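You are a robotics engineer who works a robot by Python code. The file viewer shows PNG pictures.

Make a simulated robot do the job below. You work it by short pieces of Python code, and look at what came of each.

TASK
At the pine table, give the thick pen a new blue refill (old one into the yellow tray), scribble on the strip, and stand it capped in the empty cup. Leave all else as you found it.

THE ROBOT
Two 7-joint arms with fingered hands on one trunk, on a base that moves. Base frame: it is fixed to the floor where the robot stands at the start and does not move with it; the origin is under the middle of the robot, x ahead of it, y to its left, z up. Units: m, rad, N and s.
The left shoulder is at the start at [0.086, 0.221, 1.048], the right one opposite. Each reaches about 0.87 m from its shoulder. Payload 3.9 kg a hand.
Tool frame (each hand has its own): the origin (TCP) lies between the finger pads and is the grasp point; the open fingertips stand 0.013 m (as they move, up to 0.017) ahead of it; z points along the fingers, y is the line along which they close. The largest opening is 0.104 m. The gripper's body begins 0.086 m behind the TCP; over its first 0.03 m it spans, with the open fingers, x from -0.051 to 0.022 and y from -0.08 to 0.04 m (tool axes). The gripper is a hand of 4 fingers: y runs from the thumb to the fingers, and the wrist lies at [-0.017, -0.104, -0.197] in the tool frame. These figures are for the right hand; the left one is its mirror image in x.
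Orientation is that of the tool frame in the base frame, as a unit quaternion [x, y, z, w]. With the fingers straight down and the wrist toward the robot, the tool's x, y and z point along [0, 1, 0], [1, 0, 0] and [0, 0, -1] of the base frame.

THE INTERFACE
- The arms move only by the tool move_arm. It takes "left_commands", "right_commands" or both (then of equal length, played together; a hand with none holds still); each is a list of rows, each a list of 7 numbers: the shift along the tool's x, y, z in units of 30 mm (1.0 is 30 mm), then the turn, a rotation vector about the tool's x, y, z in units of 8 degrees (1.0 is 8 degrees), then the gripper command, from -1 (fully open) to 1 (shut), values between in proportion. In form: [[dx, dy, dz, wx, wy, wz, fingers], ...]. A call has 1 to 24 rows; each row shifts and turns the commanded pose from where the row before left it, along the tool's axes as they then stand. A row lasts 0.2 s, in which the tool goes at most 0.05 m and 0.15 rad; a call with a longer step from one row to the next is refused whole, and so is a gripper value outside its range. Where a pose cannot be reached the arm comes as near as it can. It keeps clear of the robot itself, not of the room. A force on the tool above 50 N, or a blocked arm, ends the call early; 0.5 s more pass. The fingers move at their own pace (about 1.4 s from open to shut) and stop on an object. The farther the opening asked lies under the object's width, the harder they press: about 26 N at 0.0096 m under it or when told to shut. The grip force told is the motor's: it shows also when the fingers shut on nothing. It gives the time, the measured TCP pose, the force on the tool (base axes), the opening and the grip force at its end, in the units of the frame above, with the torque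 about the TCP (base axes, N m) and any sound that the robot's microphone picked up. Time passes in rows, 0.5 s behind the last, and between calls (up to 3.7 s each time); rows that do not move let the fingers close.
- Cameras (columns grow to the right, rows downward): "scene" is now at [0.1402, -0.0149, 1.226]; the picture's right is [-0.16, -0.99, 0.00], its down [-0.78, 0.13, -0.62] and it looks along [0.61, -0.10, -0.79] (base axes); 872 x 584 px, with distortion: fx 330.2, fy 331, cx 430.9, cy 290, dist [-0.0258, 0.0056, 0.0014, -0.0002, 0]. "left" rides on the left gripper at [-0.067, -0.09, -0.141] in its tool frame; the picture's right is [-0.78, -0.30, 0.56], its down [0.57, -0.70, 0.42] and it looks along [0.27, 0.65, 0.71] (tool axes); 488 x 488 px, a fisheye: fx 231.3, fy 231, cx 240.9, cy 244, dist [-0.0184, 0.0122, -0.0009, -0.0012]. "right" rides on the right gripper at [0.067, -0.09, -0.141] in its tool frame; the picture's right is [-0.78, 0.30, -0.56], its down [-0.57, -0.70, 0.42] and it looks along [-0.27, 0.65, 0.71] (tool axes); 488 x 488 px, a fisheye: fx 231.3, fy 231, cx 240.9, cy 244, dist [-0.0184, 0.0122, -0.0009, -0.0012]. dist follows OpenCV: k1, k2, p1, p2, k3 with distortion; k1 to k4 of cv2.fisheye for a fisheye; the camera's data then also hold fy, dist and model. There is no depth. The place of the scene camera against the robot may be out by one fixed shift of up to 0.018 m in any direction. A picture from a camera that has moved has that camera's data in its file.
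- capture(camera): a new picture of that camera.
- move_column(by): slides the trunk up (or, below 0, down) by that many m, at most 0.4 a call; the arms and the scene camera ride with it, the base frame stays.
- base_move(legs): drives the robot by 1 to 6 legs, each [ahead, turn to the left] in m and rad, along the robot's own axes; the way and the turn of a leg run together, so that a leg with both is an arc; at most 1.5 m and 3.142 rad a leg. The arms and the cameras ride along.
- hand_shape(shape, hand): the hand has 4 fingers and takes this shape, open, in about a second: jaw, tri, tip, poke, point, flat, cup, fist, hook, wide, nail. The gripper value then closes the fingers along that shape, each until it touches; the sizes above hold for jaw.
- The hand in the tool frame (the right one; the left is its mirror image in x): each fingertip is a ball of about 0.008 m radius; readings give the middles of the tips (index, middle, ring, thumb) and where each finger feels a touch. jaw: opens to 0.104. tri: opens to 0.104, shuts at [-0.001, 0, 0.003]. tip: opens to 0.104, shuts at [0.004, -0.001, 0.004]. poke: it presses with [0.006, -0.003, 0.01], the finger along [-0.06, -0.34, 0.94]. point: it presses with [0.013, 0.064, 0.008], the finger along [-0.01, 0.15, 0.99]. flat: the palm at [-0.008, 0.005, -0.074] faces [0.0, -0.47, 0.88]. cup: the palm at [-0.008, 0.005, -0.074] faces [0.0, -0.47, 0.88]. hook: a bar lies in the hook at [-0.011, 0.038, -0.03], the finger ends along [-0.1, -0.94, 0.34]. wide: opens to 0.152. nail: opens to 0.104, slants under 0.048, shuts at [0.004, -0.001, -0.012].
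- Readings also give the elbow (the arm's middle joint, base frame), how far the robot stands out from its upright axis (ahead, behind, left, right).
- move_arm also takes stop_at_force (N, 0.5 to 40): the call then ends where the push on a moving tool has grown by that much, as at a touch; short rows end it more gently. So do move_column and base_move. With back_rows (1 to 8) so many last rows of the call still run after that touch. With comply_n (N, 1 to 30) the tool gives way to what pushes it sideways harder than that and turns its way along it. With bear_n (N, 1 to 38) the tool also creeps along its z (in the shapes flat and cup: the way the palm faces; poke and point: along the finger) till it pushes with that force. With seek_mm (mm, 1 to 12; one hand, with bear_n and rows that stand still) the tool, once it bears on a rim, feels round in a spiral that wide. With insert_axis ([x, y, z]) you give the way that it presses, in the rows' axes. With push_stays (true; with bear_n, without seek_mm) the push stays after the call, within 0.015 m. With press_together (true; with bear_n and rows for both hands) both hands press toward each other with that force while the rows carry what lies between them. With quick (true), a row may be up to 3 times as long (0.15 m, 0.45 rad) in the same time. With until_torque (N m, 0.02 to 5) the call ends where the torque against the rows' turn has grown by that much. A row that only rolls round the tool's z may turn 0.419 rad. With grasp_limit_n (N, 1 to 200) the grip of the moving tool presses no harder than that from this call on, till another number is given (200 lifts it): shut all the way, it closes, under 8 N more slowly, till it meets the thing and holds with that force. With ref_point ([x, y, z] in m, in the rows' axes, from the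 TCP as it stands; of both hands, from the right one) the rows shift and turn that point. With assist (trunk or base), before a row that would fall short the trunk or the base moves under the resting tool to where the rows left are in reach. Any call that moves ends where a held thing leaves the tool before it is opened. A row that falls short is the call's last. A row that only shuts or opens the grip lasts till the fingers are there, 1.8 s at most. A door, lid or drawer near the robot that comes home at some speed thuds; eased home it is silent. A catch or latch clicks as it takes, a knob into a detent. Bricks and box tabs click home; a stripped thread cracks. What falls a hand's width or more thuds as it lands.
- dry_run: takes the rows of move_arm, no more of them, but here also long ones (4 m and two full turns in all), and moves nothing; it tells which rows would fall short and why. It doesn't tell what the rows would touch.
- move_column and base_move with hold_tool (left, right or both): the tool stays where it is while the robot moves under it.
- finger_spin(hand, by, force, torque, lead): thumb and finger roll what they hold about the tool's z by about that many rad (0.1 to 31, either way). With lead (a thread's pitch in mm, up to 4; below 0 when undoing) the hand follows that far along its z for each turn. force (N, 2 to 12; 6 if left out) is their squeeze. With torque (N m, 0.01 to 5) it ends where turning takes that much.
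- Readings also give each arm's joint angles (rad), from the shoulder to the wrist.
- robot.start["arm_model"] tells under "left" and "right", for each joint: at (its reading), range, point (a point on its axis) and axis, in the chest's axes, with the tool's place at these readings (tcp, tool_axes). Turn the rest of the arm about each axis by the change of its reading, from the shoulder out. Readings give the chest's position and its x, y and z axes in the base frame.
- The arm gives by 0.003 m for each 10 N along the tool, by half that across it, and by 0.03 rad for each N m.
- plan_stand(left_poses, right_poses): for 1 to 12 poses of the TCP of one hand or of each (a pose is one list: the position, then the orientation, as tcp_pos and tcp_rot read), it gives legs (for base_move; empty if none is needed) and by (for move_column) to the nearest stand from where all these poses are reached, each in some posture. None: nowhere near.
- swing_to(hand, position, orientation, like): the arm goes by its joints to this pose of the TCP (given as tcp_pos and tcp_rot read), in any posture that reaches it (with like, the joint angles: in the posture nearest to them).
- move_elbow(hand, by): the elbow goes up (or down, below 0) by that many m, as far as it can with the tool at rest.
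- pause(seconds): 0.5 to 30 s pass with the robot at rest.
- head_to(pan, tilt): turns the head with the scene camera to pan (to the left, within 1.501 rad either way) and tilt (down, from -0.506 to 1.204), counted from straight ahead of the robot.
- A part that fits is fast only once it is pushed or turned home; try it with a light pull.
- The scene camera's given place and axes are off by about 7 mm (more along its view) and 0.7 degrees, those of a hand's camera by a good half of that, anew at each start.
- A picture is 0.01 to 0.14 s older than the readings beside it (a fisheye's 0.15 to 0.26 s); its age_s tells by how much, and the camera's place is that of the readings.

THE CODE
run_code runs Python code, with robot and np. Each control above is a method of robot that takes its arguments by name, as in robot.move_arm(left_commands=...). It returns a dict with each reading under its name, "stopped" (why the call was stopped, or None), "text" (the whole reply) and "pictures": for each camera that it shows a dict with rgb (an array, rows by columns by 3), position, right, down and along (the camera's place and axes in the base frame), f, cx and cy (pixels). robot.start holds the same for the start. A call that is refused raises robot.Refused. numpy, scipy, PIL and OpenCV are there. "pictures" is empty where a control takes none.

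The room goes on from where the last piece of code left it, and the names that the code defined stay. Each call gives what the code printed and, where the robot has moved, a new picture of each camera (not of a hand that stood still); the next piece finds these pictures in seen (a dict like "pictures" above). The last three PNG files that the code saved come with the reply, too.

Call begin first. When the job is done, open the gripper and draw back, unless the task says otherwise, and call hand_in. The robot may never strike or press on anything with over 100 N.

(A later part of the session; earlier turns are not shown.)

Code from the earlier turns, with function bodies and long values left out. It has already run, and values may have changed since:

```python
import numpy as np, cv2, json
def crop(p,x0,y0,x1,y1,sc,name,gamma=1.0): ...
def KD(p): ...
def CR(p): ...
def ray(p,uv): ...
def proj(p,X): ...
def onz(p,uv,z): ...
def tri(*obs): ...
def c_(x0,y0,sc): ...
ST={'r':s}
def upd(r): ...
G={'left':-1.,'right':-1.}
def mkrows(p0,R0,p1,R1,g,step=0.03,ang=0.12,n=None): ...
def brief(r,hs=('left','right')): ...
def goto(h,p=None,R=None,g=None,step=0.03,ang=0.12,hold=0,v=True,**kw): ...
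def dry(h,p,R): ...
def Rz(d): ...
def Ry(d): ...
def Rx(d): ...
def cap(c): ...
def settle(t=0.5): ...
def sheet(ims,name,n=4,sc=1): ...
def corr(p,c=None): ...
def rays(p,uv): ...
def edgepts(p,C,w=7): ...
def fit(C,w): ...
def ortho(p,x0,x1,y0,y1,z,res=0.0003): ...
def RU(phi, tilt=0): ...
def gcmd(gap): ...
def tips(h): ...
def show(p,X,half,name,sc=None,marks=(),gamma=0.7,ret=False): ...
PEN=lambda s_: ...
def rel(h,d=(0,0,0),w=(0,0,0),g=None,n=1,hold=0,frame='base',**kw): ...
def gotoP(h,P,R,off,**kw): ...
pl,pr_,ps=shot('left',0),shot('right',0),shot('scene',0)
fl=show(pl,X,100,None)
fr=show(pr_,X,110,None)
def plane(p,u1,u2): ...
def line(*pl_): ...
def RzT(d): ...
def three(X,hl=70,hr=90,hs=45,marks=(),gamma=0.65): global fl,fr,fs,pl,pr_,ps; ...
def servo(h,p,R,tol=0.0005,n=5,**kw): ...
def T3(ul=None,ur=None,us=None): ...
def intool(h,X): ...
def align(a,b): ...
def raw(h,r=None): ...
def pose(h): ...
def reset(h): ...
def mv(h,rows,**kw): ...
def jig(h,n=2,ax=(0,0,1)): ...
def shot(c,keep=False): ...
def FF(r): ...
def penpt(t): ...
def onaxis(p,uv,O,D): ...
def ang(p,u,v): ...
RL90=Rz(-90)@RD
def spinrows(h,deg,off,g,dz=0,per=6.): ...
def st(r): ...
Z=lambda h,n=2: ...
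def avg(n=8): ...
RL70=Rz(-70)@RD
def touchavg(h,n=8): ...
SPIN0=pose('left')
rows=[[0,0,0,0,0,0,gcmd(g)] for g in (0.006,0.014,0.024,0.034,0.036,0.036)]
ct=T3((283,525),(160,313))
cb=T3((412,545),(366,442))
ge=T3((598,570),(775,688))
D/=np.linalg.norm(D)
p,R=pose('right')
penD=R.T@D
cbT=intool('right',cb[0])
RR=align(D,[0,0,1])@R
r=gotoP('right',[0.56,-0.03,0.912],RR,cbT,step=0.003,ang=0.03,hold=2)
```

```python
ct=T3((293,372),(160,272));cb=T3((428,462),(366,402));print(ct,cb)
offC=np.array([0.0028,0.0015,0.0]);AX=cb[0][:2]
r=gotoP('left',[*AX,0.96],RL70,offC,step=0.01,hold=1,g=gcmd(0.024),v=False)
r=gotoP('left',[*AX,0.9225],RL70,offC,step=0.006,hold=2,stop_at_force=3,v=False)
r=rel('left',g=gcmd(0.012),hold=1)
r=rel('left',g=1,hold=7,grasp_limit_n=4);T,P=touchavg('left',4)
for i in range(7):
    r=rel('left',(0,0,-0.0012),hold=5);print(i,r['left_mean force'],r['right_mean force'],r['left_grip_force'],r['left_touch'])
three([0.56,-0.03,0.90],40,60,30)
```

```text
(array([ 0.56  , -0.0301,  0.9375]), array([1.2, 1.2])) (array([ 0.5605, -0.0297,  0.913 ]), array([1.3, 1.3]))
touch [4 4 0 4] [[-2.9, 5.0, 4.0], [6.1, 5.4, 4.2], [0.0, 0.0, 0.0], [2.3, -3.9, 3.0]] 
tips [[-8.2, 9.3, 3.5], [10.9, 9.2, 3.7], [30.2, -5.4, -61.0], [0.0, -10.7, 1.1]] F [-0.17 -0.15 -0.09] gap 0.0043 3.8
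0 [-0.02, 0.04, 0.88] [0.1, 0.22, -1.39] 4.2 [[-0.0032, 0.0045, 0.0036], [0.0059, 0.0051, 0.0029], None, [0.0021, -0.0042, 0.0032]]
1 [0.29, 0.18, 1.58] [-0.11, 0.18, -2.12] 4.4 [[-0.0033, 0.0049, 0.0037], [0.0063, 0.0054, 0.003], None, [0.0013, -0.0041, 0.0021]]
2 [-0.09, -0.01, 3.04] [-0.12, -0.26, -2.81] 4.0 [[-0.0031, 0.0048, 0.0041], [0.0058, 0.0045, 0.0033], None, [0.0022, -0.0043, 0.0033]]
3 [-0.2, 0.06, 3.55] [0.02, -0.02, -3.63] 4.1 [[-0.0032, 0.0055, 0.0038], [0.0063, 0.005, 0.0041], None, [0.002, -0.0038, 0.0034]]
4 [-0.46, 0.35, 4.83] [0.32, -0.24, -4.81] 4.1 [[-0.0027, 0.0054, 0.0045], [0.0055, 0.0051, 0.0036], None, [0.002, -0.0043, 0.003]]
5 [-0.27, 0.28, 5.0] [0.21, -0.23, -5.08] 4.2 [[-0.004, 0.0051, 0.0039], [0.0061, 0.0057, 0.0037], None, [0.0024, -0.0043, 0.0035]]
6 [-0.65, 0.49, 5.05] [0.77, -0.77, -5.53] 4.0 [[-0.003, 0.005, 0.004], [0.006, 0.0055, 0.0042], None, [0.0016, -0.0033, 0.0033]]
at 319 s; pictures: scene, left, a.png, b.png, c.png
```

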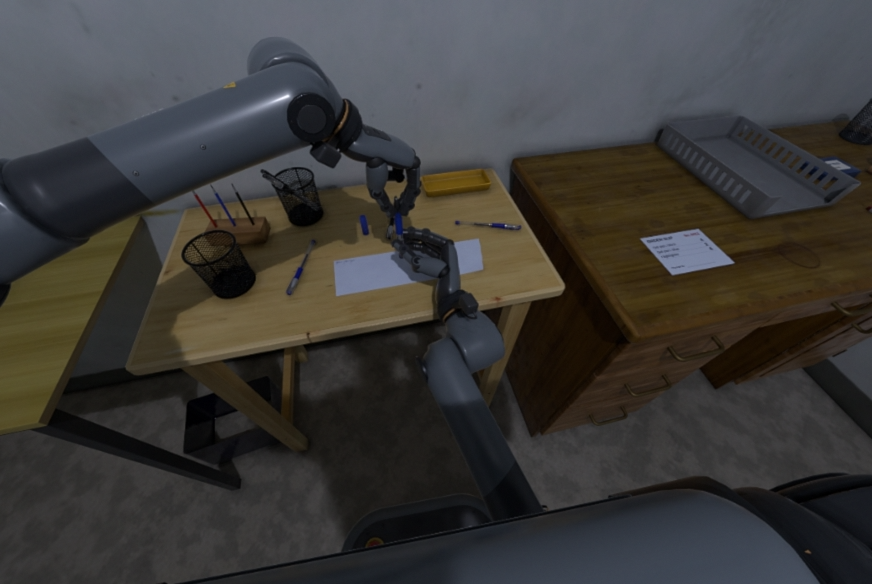

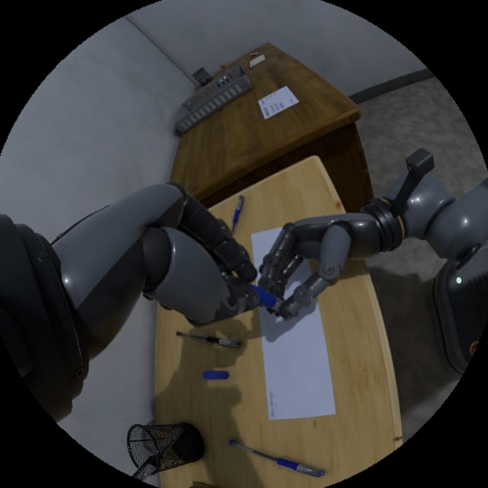

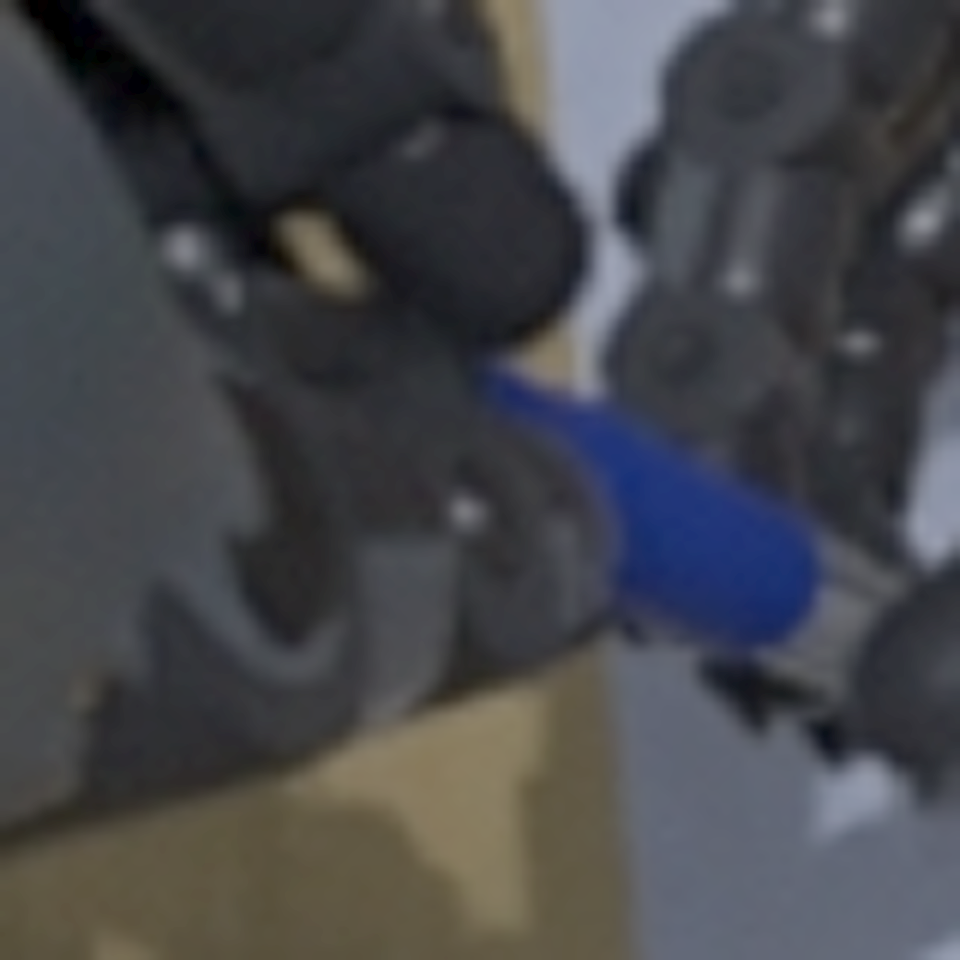

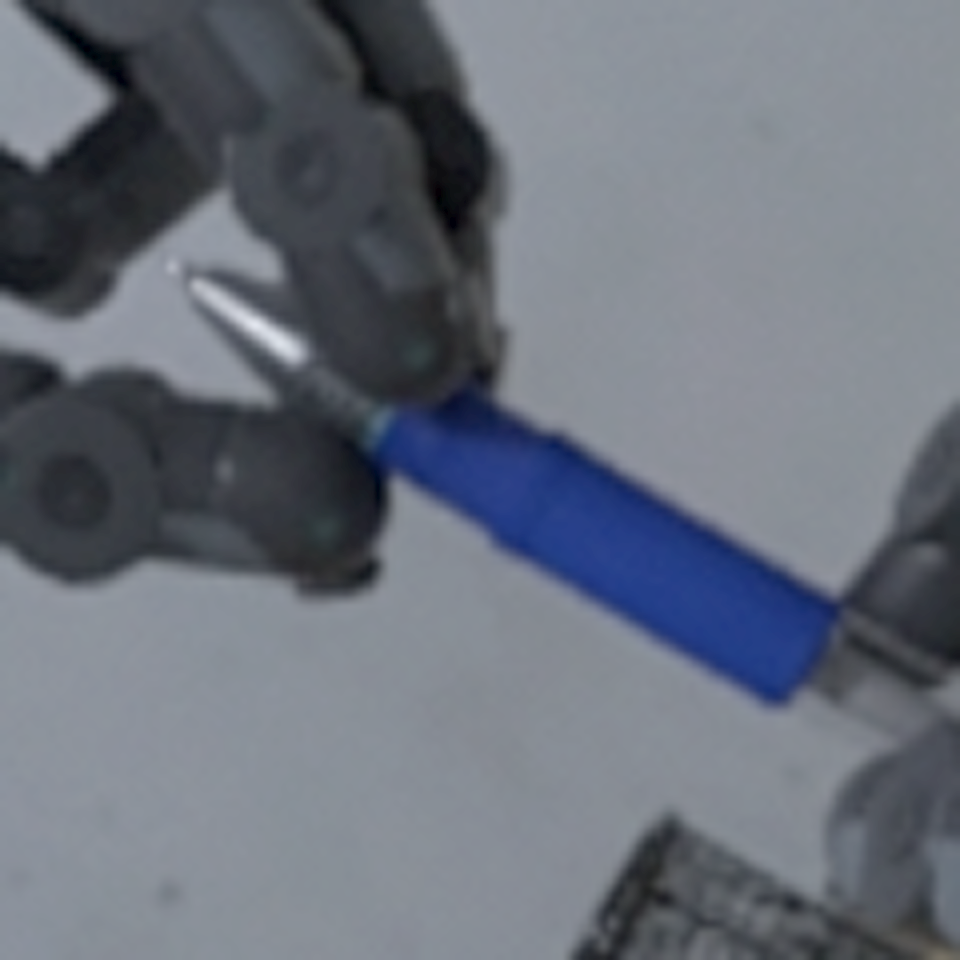

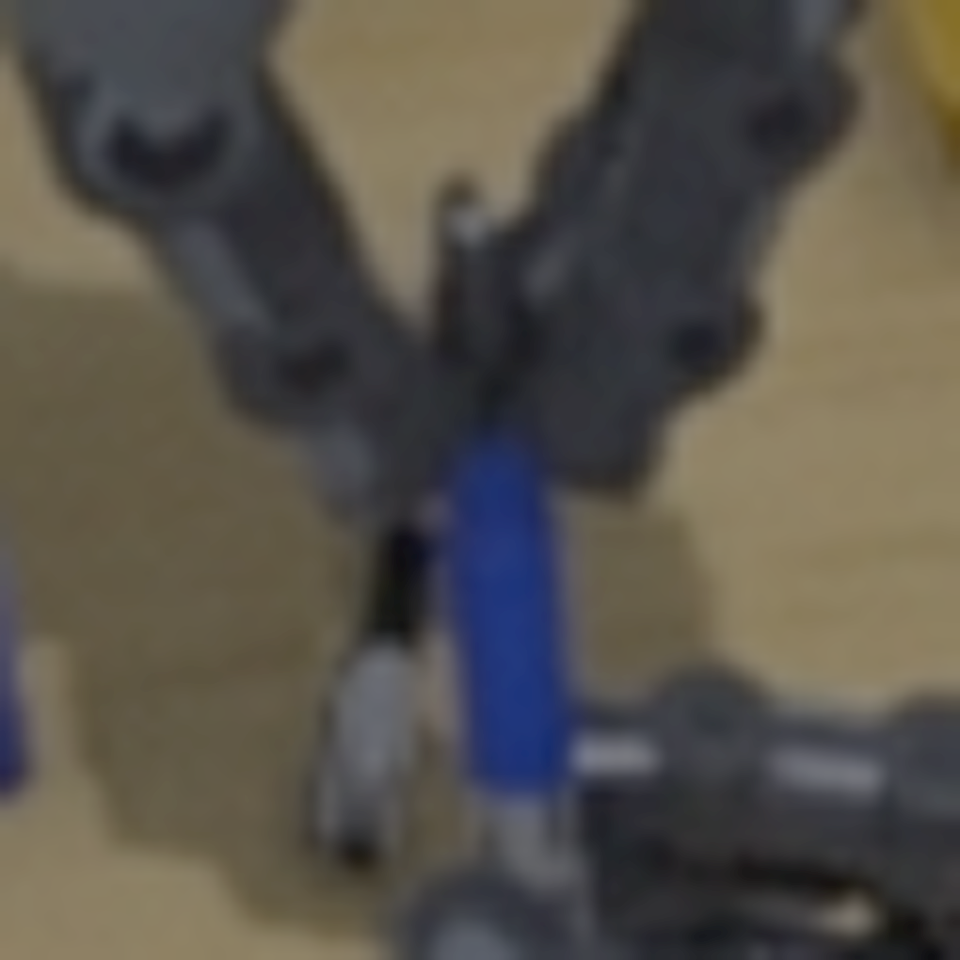

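```python
r=rel('left',(0,0,0.0055),n=3,hold=4,grasp_limit_n=6);r=settle();st(r);reset('left');reset('right')
f=r['left_mean force'][2]
if abs(f)>0.7: r=rel('left',(0,0,f*0.0011),hold=4);st(r)
T,P=touchavg('left',3)
r=mv('right',[[0,0,0,0,0,0,gcmd(g)] for g in (0.006,0.012,0.018,0.024,0.03,0.03,0.03)],grasp_limit_n=200);st(r)
three([0.56,-0.03,0.87],60,90,40)
```

```text
FL [0.02, 0.47, 0.93] TL [0.02, -0.03, 0.0] TR [0.01, -0.02, 0.01] gaps 0.0036 0.0034 gf 6.0 20.0 [] 
    LT [[-0.0027, 0.0044, 0.0048], [0.0061, 0.0055, 0.0041], None, [0.0018, -0.0031, 0.0018]] 
    RT [[0.0075, 0.0035, 0.0045], [-0.0109, 0.003, 0.0013], [-0.0296, 0.0021, -0.0014], [-0.0001, -0.0067, 0.0025]]
FL [-0.18, 0.13, -0.19] TL [-0.01, 0.03, -0.01] TR [0.01, 0.02, -0.02] gaps 0.0036 0.0033 gf 6.2 19.8 [] 
    LT [[-0.0036, 0.0048, 0.0037], [0.0063, 0.0054, 0.0046], None, [0.0027, -0.0035, 0.0031]] 
    RT [[0.0075, 0.0041, 0.0034], [-0.0114, 0.0032, 0.002], [-0.0291, 0.0019, -0.002], [-0.0005, -0.0066, 0.0021]]
touch [3 3 0 3] [[-3.2, 4.9, 3.9], [5.9, 5.3, 4.1], [0.0, 0.0, 0.0], [1.8, -3.7, 3.1]] 
tips [[-6.9, 8.4, 3.8], [11.7, 9.6, 4.3], [30.3, -5.4, -64.3], [0.1, -9.4, 2.4]] F [-0.38  0.44 -0.19] gap 0.0036 6.4
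FL [-0.02, 0.11, -0.09] TL [0.01, 0.0, 0.0] TR [-0.01, 0.01, -0.02] gaps 0.0037 0.0285 gf 5.8 0.1 [] 
    LT [[-0.0029, 0.0046, 0.0028], [0.0063, 0.0053, 0.0021], None, [0.0023, -0.0039, 0.0033]] 
    RT None
at 326 s; pictures: scene, right, left, a.png, b.png, c.png
```

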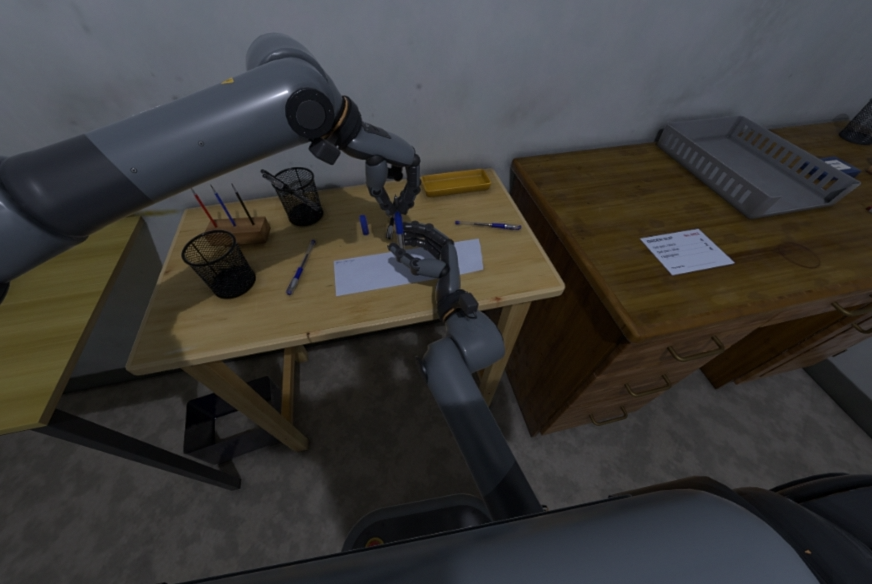

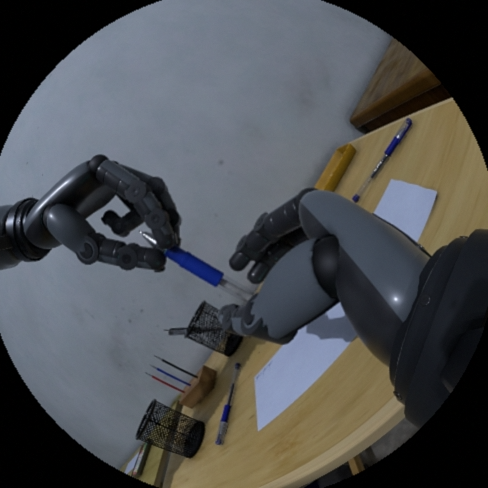

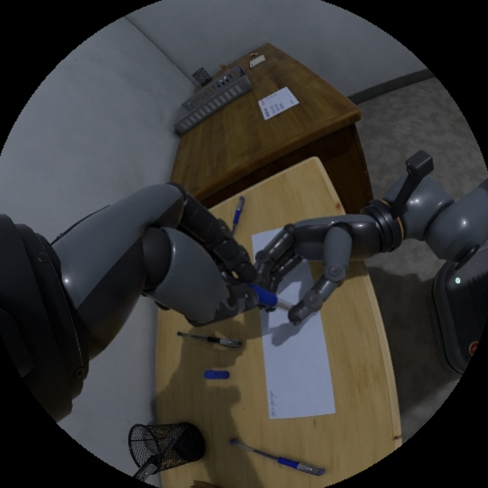

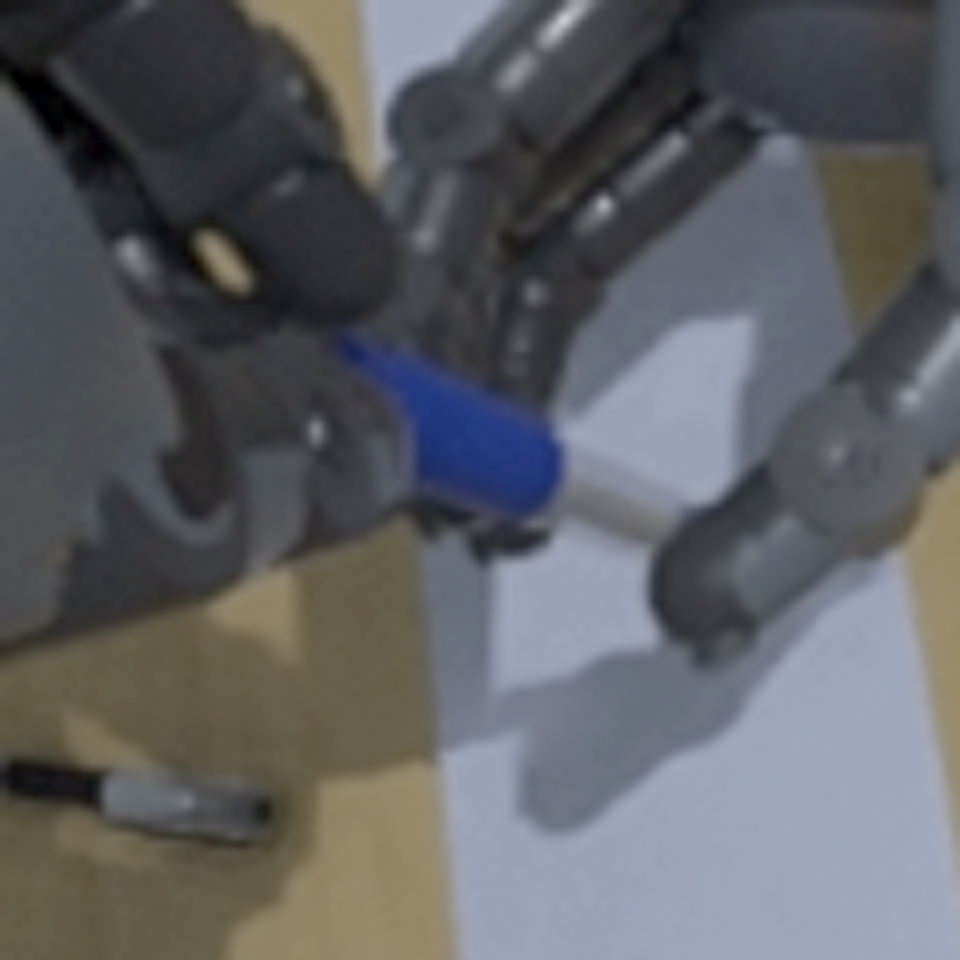

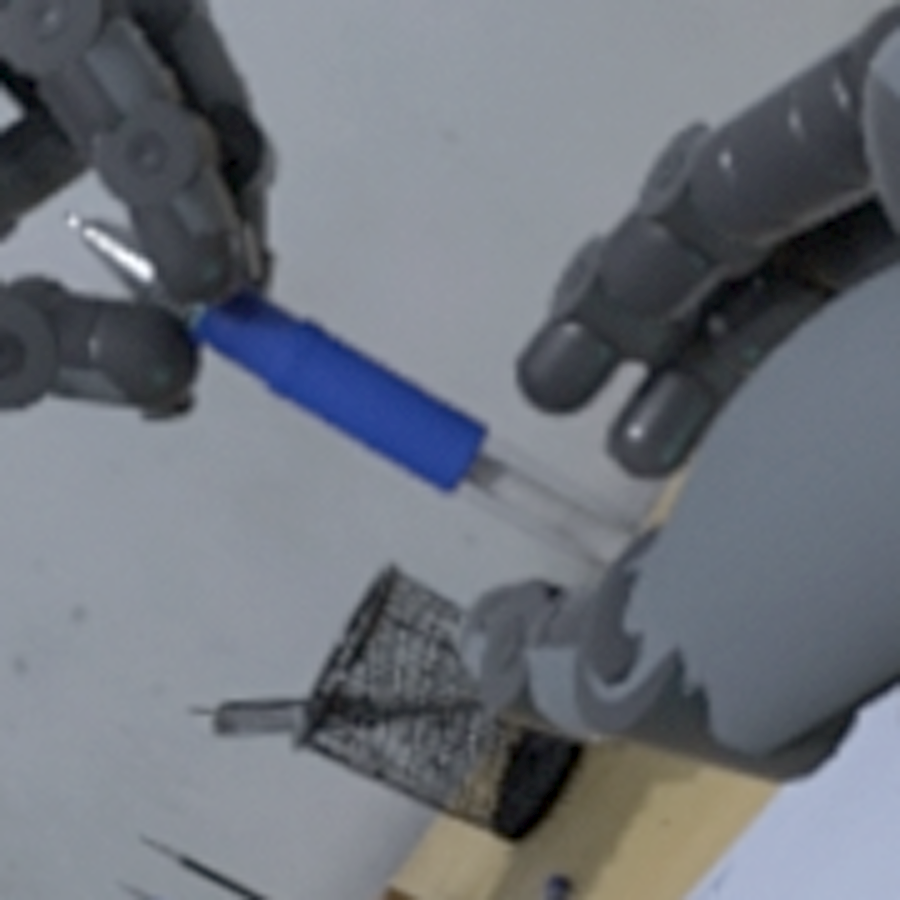

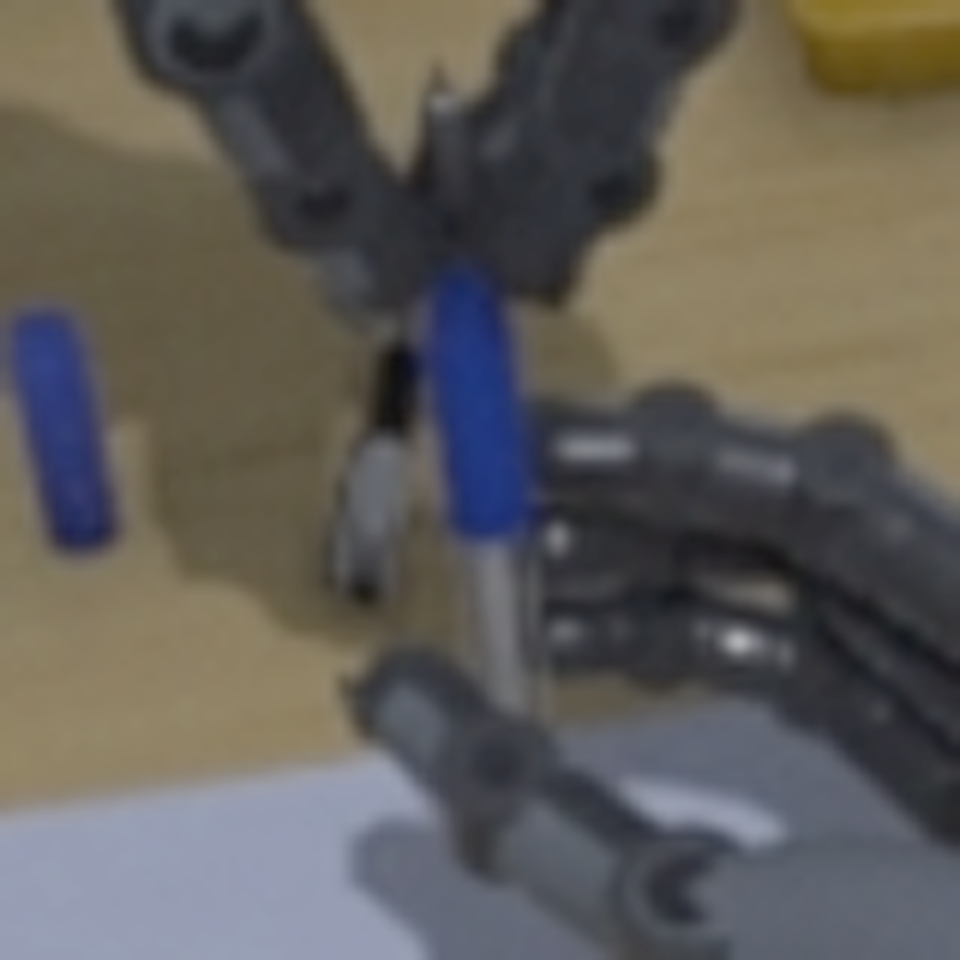

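```python
ge=T3((515,472),(468,460));pL,RL_=pose('left');c0=pL+RL_@np.array([0.0017,0.0017,0.0035]);print(ge,c0)
gp=c0+(ge[0]-c0)*((c0[2]-0.881)/(c0[2]-ge[0][2]));print(gp)
penD0=np.array([0.997,0.06,0.05]);penD0/=np.linalg.norm(penD0)
RR=align(RU(55)@penD0,[0,0,1])@RU(55)
r=gotoP('right',gp,RR,[0,-0.0015,0.003],step=0.004,ang=0.03,hold=2,stop_at_force=2)
r=rel('right',g=gcmd(0.018),hold=1)
r=rel('right',g=1,hold=8,grasp_limit_n=4);T,P=touchavg('right',5);st(ST['r'])
three([0.56,-0.03,0.89],60,70,40)
```

```text
(array([ 0.5575, -0.0314,  0.8673]), array([0., 0.])) [ 0.5594 -0.0304  0.9166]
[ 0.558  -0.0311  0.881 ]
right p [ 0.5571 -0.0344  0.88  ] q [0.602, 0.334, 0.653, -0.315] F [0.4, 0.6, -0.7] T [0.0, 0.02, 0.04] gap 0.0285 gf 0.1
  > left_mean force: [0.06, -0.3, -0.09]
  > left_touch: [[-0.0025, 0.0054, 0.0028], [0.0071, 0.0056, 0.0033], -, [0.0015, -0.0045, 0.0032]]
  > right_mean force: [-0.18, 0.17, 0.19]
  > right joints allow a turn about the tool's z of: [1.222, -5.585]
   err mm [-0.2401  0.018  -0.4981] deg 0.19
touch [5 5 5 5] [[8.6, 6.2, 3.8], [-10.7, 4.7, 4.0], [-29.3, 1.7, 0.8], [-0.9, -6.9, 3.1]] 
tips [[7.3, 13.5, 4.6], [-10.4, 11.4, 3.4], [-30.8, 7.8, 1.2], [0.5, -13.8, 3.1]] F [-0.76  0.68  0.09] gap 0.0073 3.9
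FL [0.73, -1.13, 0.37] TL [0.04, 0.01, 0.01] TR [-0.06, -0.03, 0.0] gaps 0.0055 0.0073 gf 4.2 3.9 [] 
    LT [[-0.0017, 0.0052, 0.0035], [0.0074, 0.006, 0.0041], None, [0.0021, -0.0031, 0.0017]] 
    RT [[0.0091, 0.0061, 0.0041], [-0.0111, 0.0038, 0.0044], [-0.0291, 0.0021, 0.0007], [-0.0007, -0.0065, 0.003]]
at 335 s; pictures: scene, right, a.png, b.png, c.png
```

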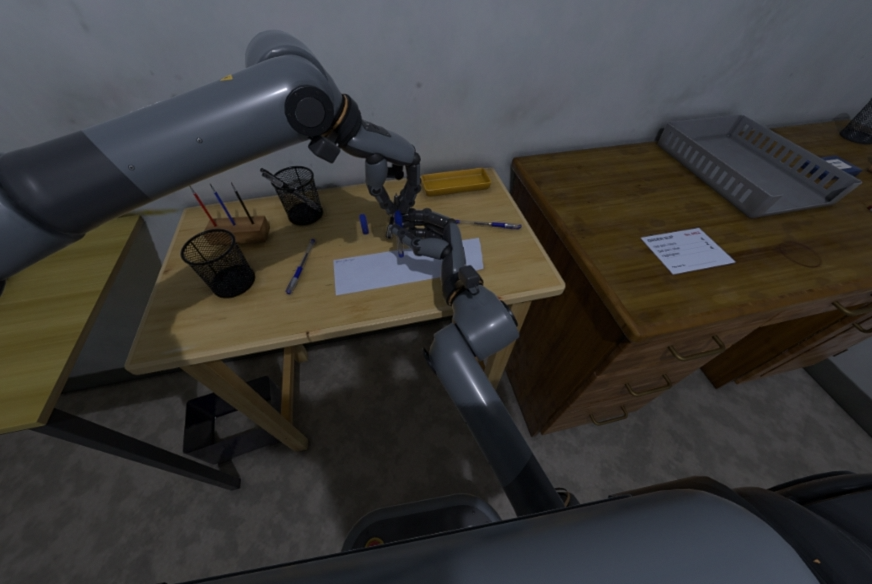

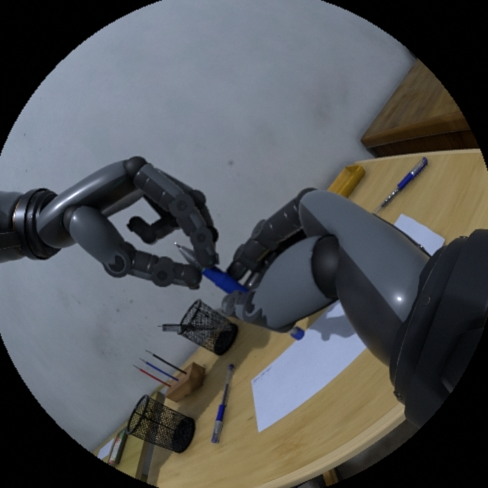

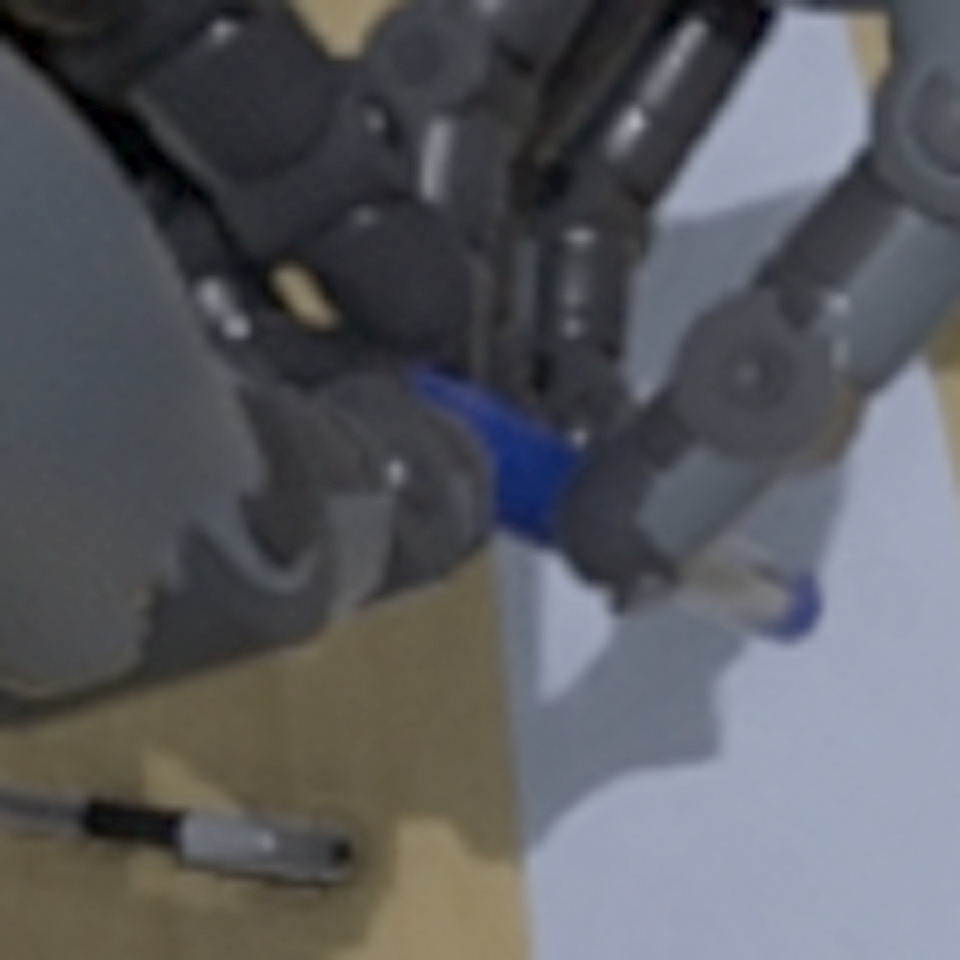

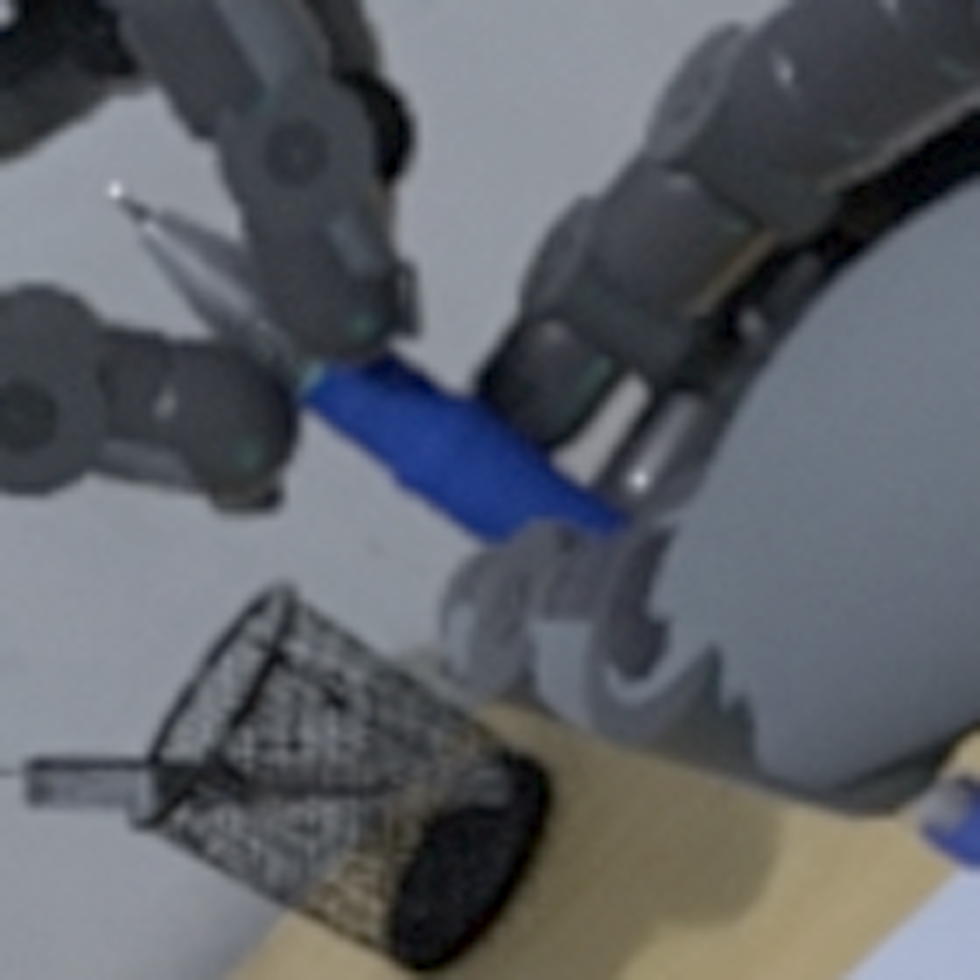

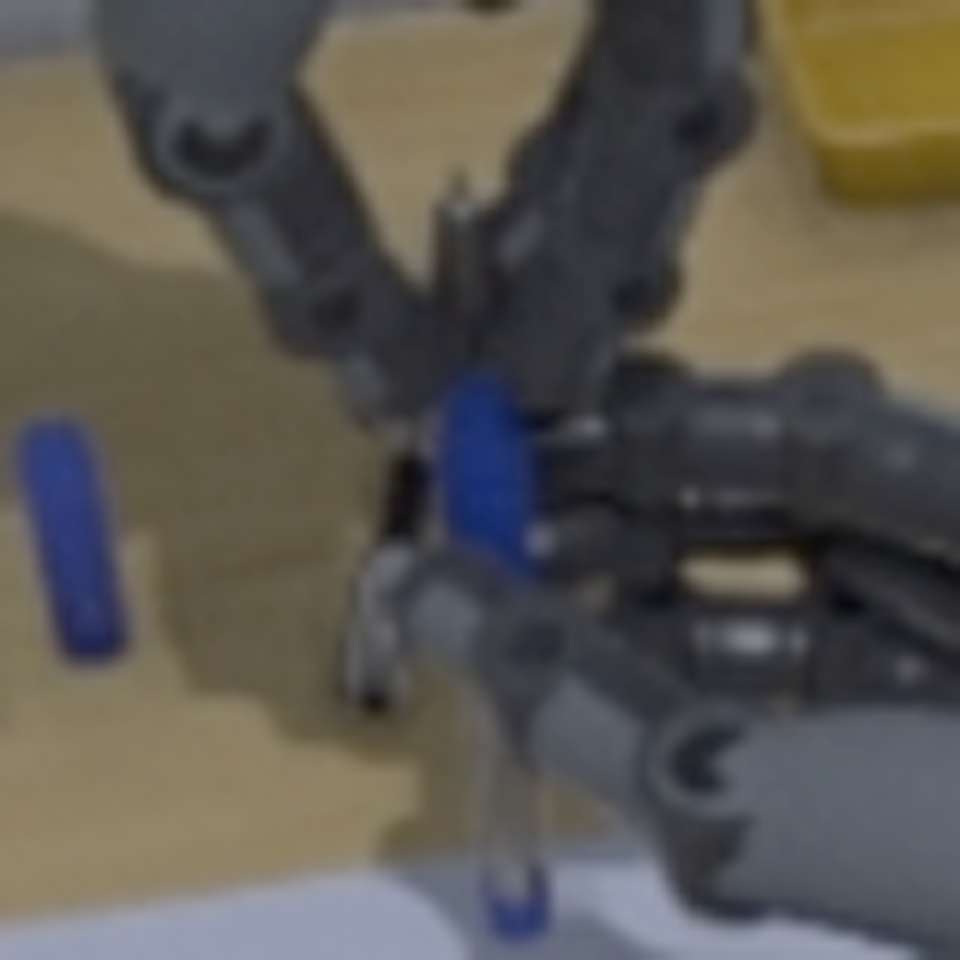

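```python
r=rel('right',hold=5,grasp_limit_n=10);st(r)
r=mv('left',[[0,0,0,0,0,0,gcmd(g)] for g in (0.008,0.014,0.022,0.03,0.032,0.032)],grasp_limit_n=200)
for f in (18,26):
    r=rel('right',hold=5,grasp_limit_n=f);T,P=touchavg('right',3)
r=rel('left',(0,0,0.045),n=6)
r=upd(robot.hand_shape(shape='tip',hand='left'));G['left']=-1
r=goto('left',[0.568,-0.025,0.975],RL90,step=0.02,g=gcmd(0.03),hold=2,v=False);r=settle()
three([0.56,-0.03,0.89],50,70,35)
```

```text
FL [0.97, -1.04, 0.31] TL [0.0, -0.01, 0.05] TR [-0.06, -0.03, 0.01] gaps 0.0055 0.0066 gf 4.3 10.2 [] 
    LT [[-0.0017, 0.0049, 0.0033], [0.0066, 0.006, 0.004], None, [0.0023, -0.0036, 0.0021]] 
    RT [[0.0079, 0.0072, 0.0036], [-0.0108, 0.0045, 0.0037], [-0.0298, 0.0019, 0.0002], [-0.0009, -0.0069, 0.003]]
touch [3 3 3 3] [[8.7, 6.9, 4.0], [-9.8, 4.8, 4.2], [-28.9, 1.4, -0.1], [0.1, -5.8, 2.6]] 
tips [[7.6, 11.9, 4.4], [-10.1, 10.2, 3.9], [-29.8, 7.3, -0.2], [0.0, -11.8, 3.3]] F [-0.16  0.03  0.18] gap 0.0059 17.9
touch [3 3 3 3] [[8.0, 7.1, 4.1], [-10.7, 4.9, 3.6], [-30.2, 2.1, 0.4], [-1.4, -6.1, 2.7]] 
tips [[7.6, 11.9, 4.4], [-10.6, 10.7, 3.8], [-29.4, 7.9, -0.2], [0.4, -11.1, 3.9]] F [ 0.02 -0.12 -0.16] gap 0.0049 26.0
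at 349 s; pictures: scene, left, a.png, b.png, c.png
```

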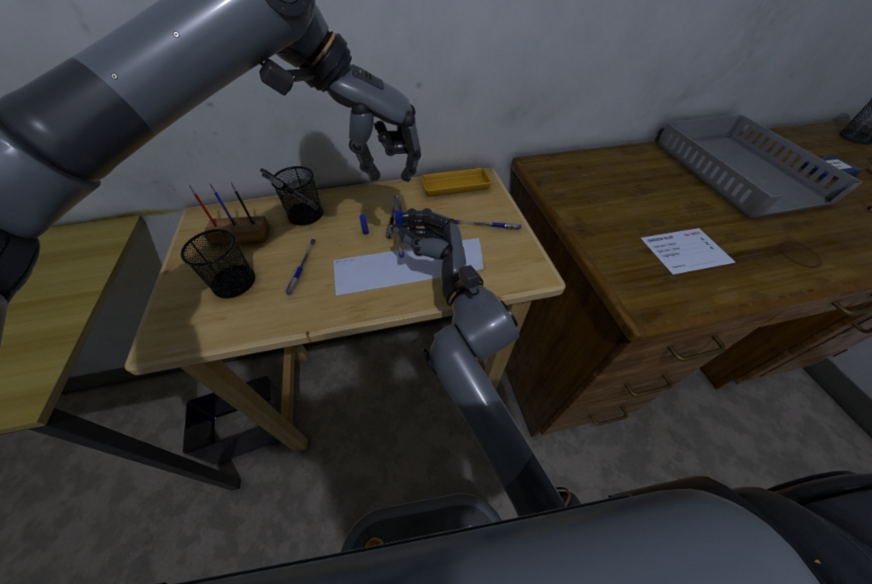

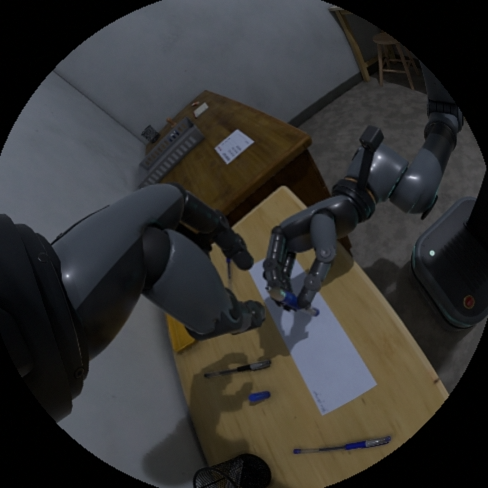

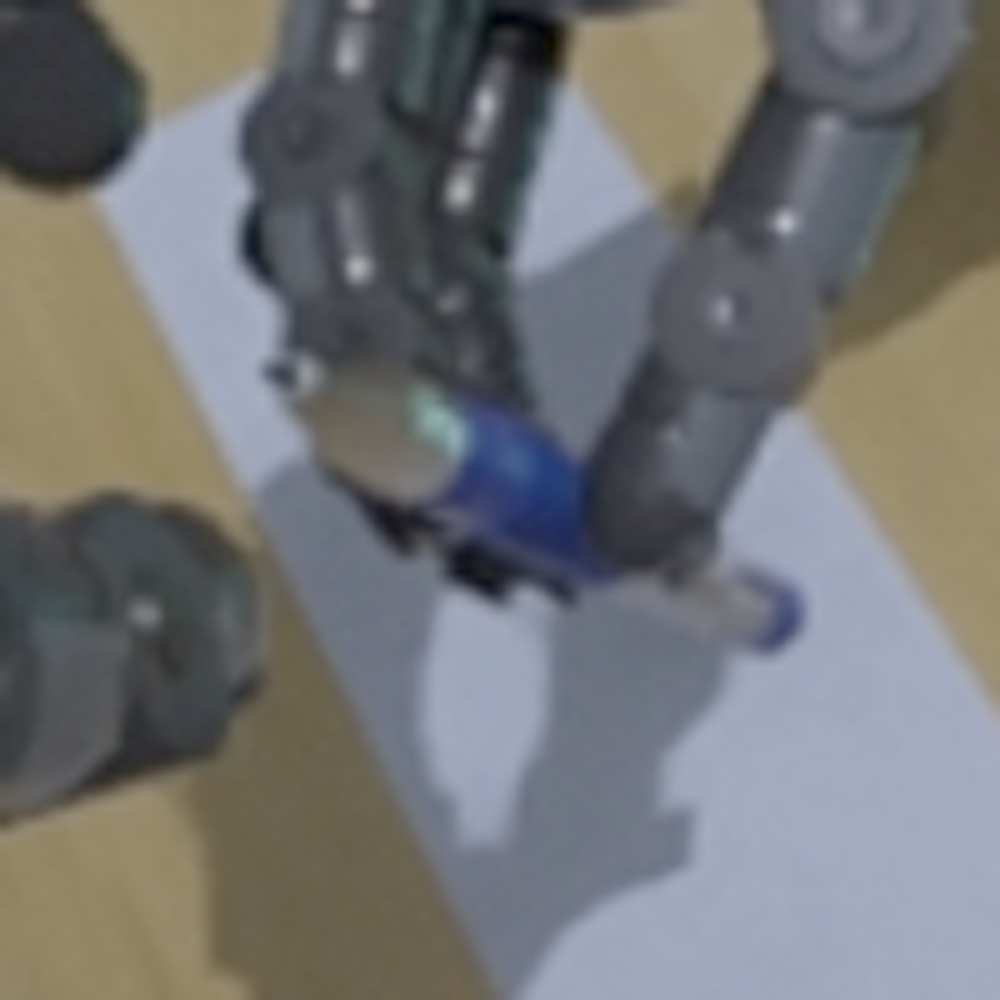

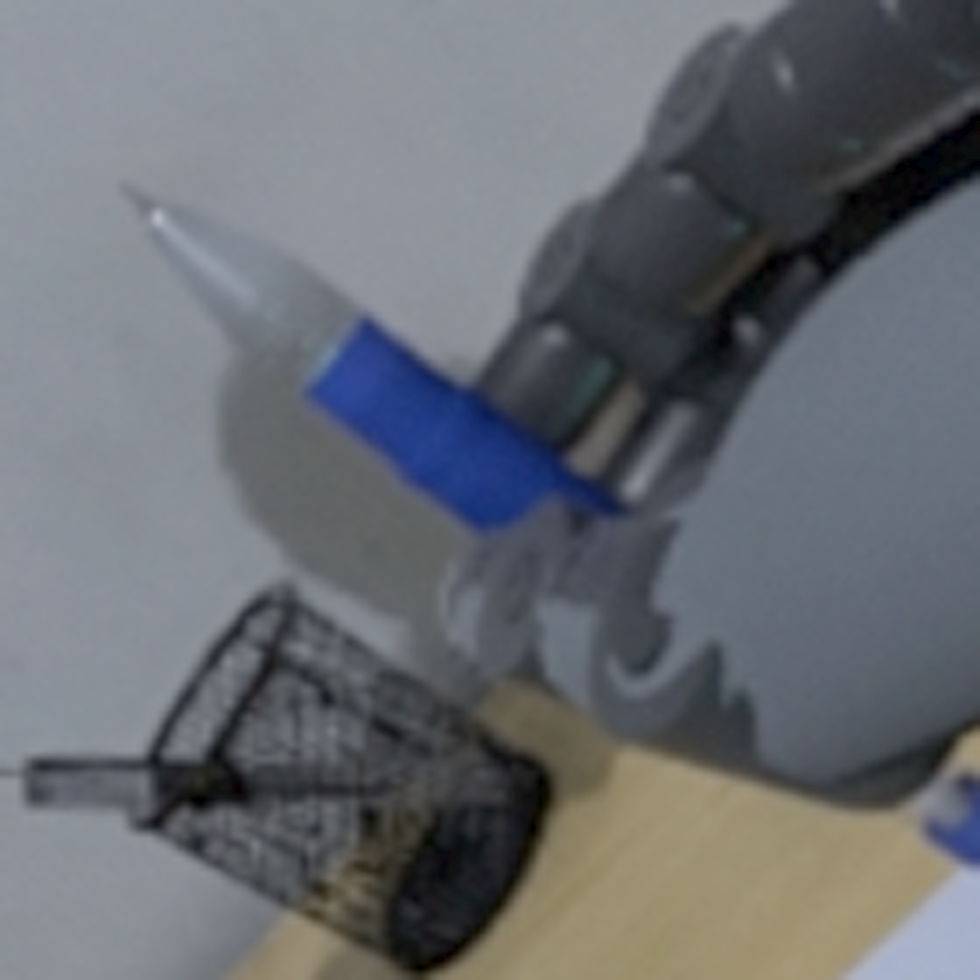

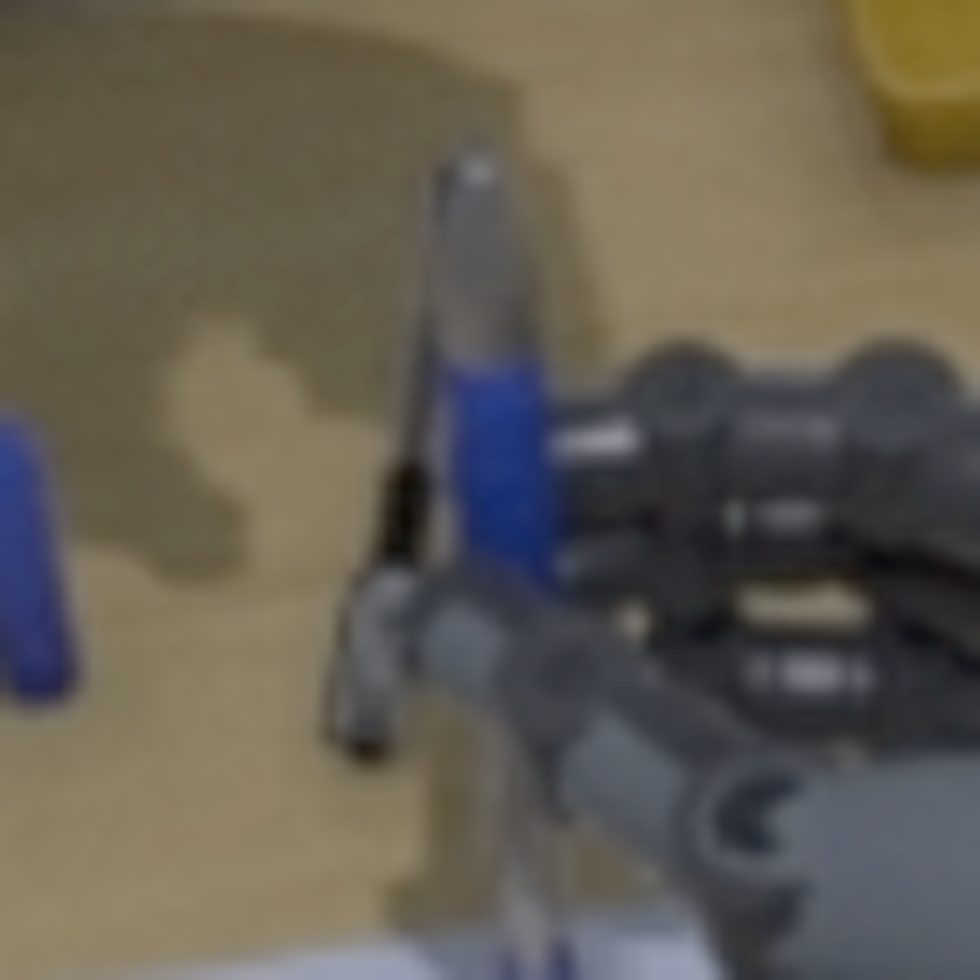

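```python
ct=T3((293,378),(152,210));cb=T3((412,445),(335,355));tl=T3((765,608),(965,826));print(ct,cb,tl)
X=cb[0];l=line(plane(pl,fl(293,378),fl(765,608)),plane(pr_,fr(152,210),fr(965,826)));print(l)
D=l[1];p,R=pose('right');penD=R.T@D;cbT=intool('right',cb[0]);print(D,penD,cbT)
RR=align(D,[0,0,1])@R
r=gotoP('right',[0.56,-0.03,0.912],RR,cbT,step=0.003,ang=0.03,hold=2);jig('right',1)
AX=(pose('right')[0]+pose('right')[1]@cbT);print(AX)
offP=np.array([-0.0045,-0.0007,0.0])
r=gotoP('left',[AX[0],AX[1],0.96],RL70,offP,step=0.01,hold=1,g=gcmd(0.022),v=False)
r=gotoP('left',[AX[0],AX[1],AX[2]+0.0095],RL70,offP,step=0.006,hold=2,stop_at_force=3);r=settle()
three([0.56,-0.03,0.915],40,50,25)
```

```text
(array([ 0.5611, -0.032 ,  0.938 ]), array([1.3, 1.3])) (array([ 0.5606, -0.0316,  0.913 ]), array([0.8, 0.8])) (array([ 0.5537, -0.0292,  0.8162]), array([1.3, 1.3]))
(array([ 0.5604, -0.0323,  0.913 ]), array([ 0.0631, -0.0219,  0.9978]))
[ 0.0631 -0.0219  0.9978] [0.9901 0.1223 0.0691] [0.0322 0.003  0.0059]
right p [ 0.5589 -0.0333  0.8795] q [0.583, 0.352, 0.669, -0.298] F [-0.2, -1.1, 0.5] T [0.02, 0.03, 0.01] gap 0.005 gf 25.7
  > left_mean force: [0.11, -0.44, -0.16]
  > right_mean force: [0.07, -0.25, -0.37]
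  > right_touch: [[0.0082, 0.0072, 0.003], [-0.0113, 0.0046, 0.004], [-0.0295, 0.002, -0.0003], [-0.0004, -0.006, 0.0027]]
  > right joints allow a turn about the tool's z of: [1.571, -5.585]
   err mm [0.0629 0.0764 0.0636] deg 0.08
[ 0.5597 -0.03    0.9123]
left p [ 0.5645 -0.0298  0.9232] q [0.985, 0.174, 0.002, -0.002] F [0.4, 0.5, -0.7] T [0.01, -0.01, 0.01] gap 0.0226 gf 0.1
  > left_mean force: [0.33, 0.13, -0.67]
  > right_mean force: [-0.59, -0.51, 0.11]
  > right_touch: [[0.008, 0.0072, 0.0035], [-0.0106, 0.0048, 0.005], [-0.0291, 0.0016, 0.0002], [0.0002, -0.0058, 0.0026]]
  > left joints allow a turn about the tool's z of: [1.745, -3.316]
   err mm [ 0.1002 -0.2257  0.4622] deg 0.11
at 355 s; pictures: scene, right, left, a.png, b.png, c.png
```

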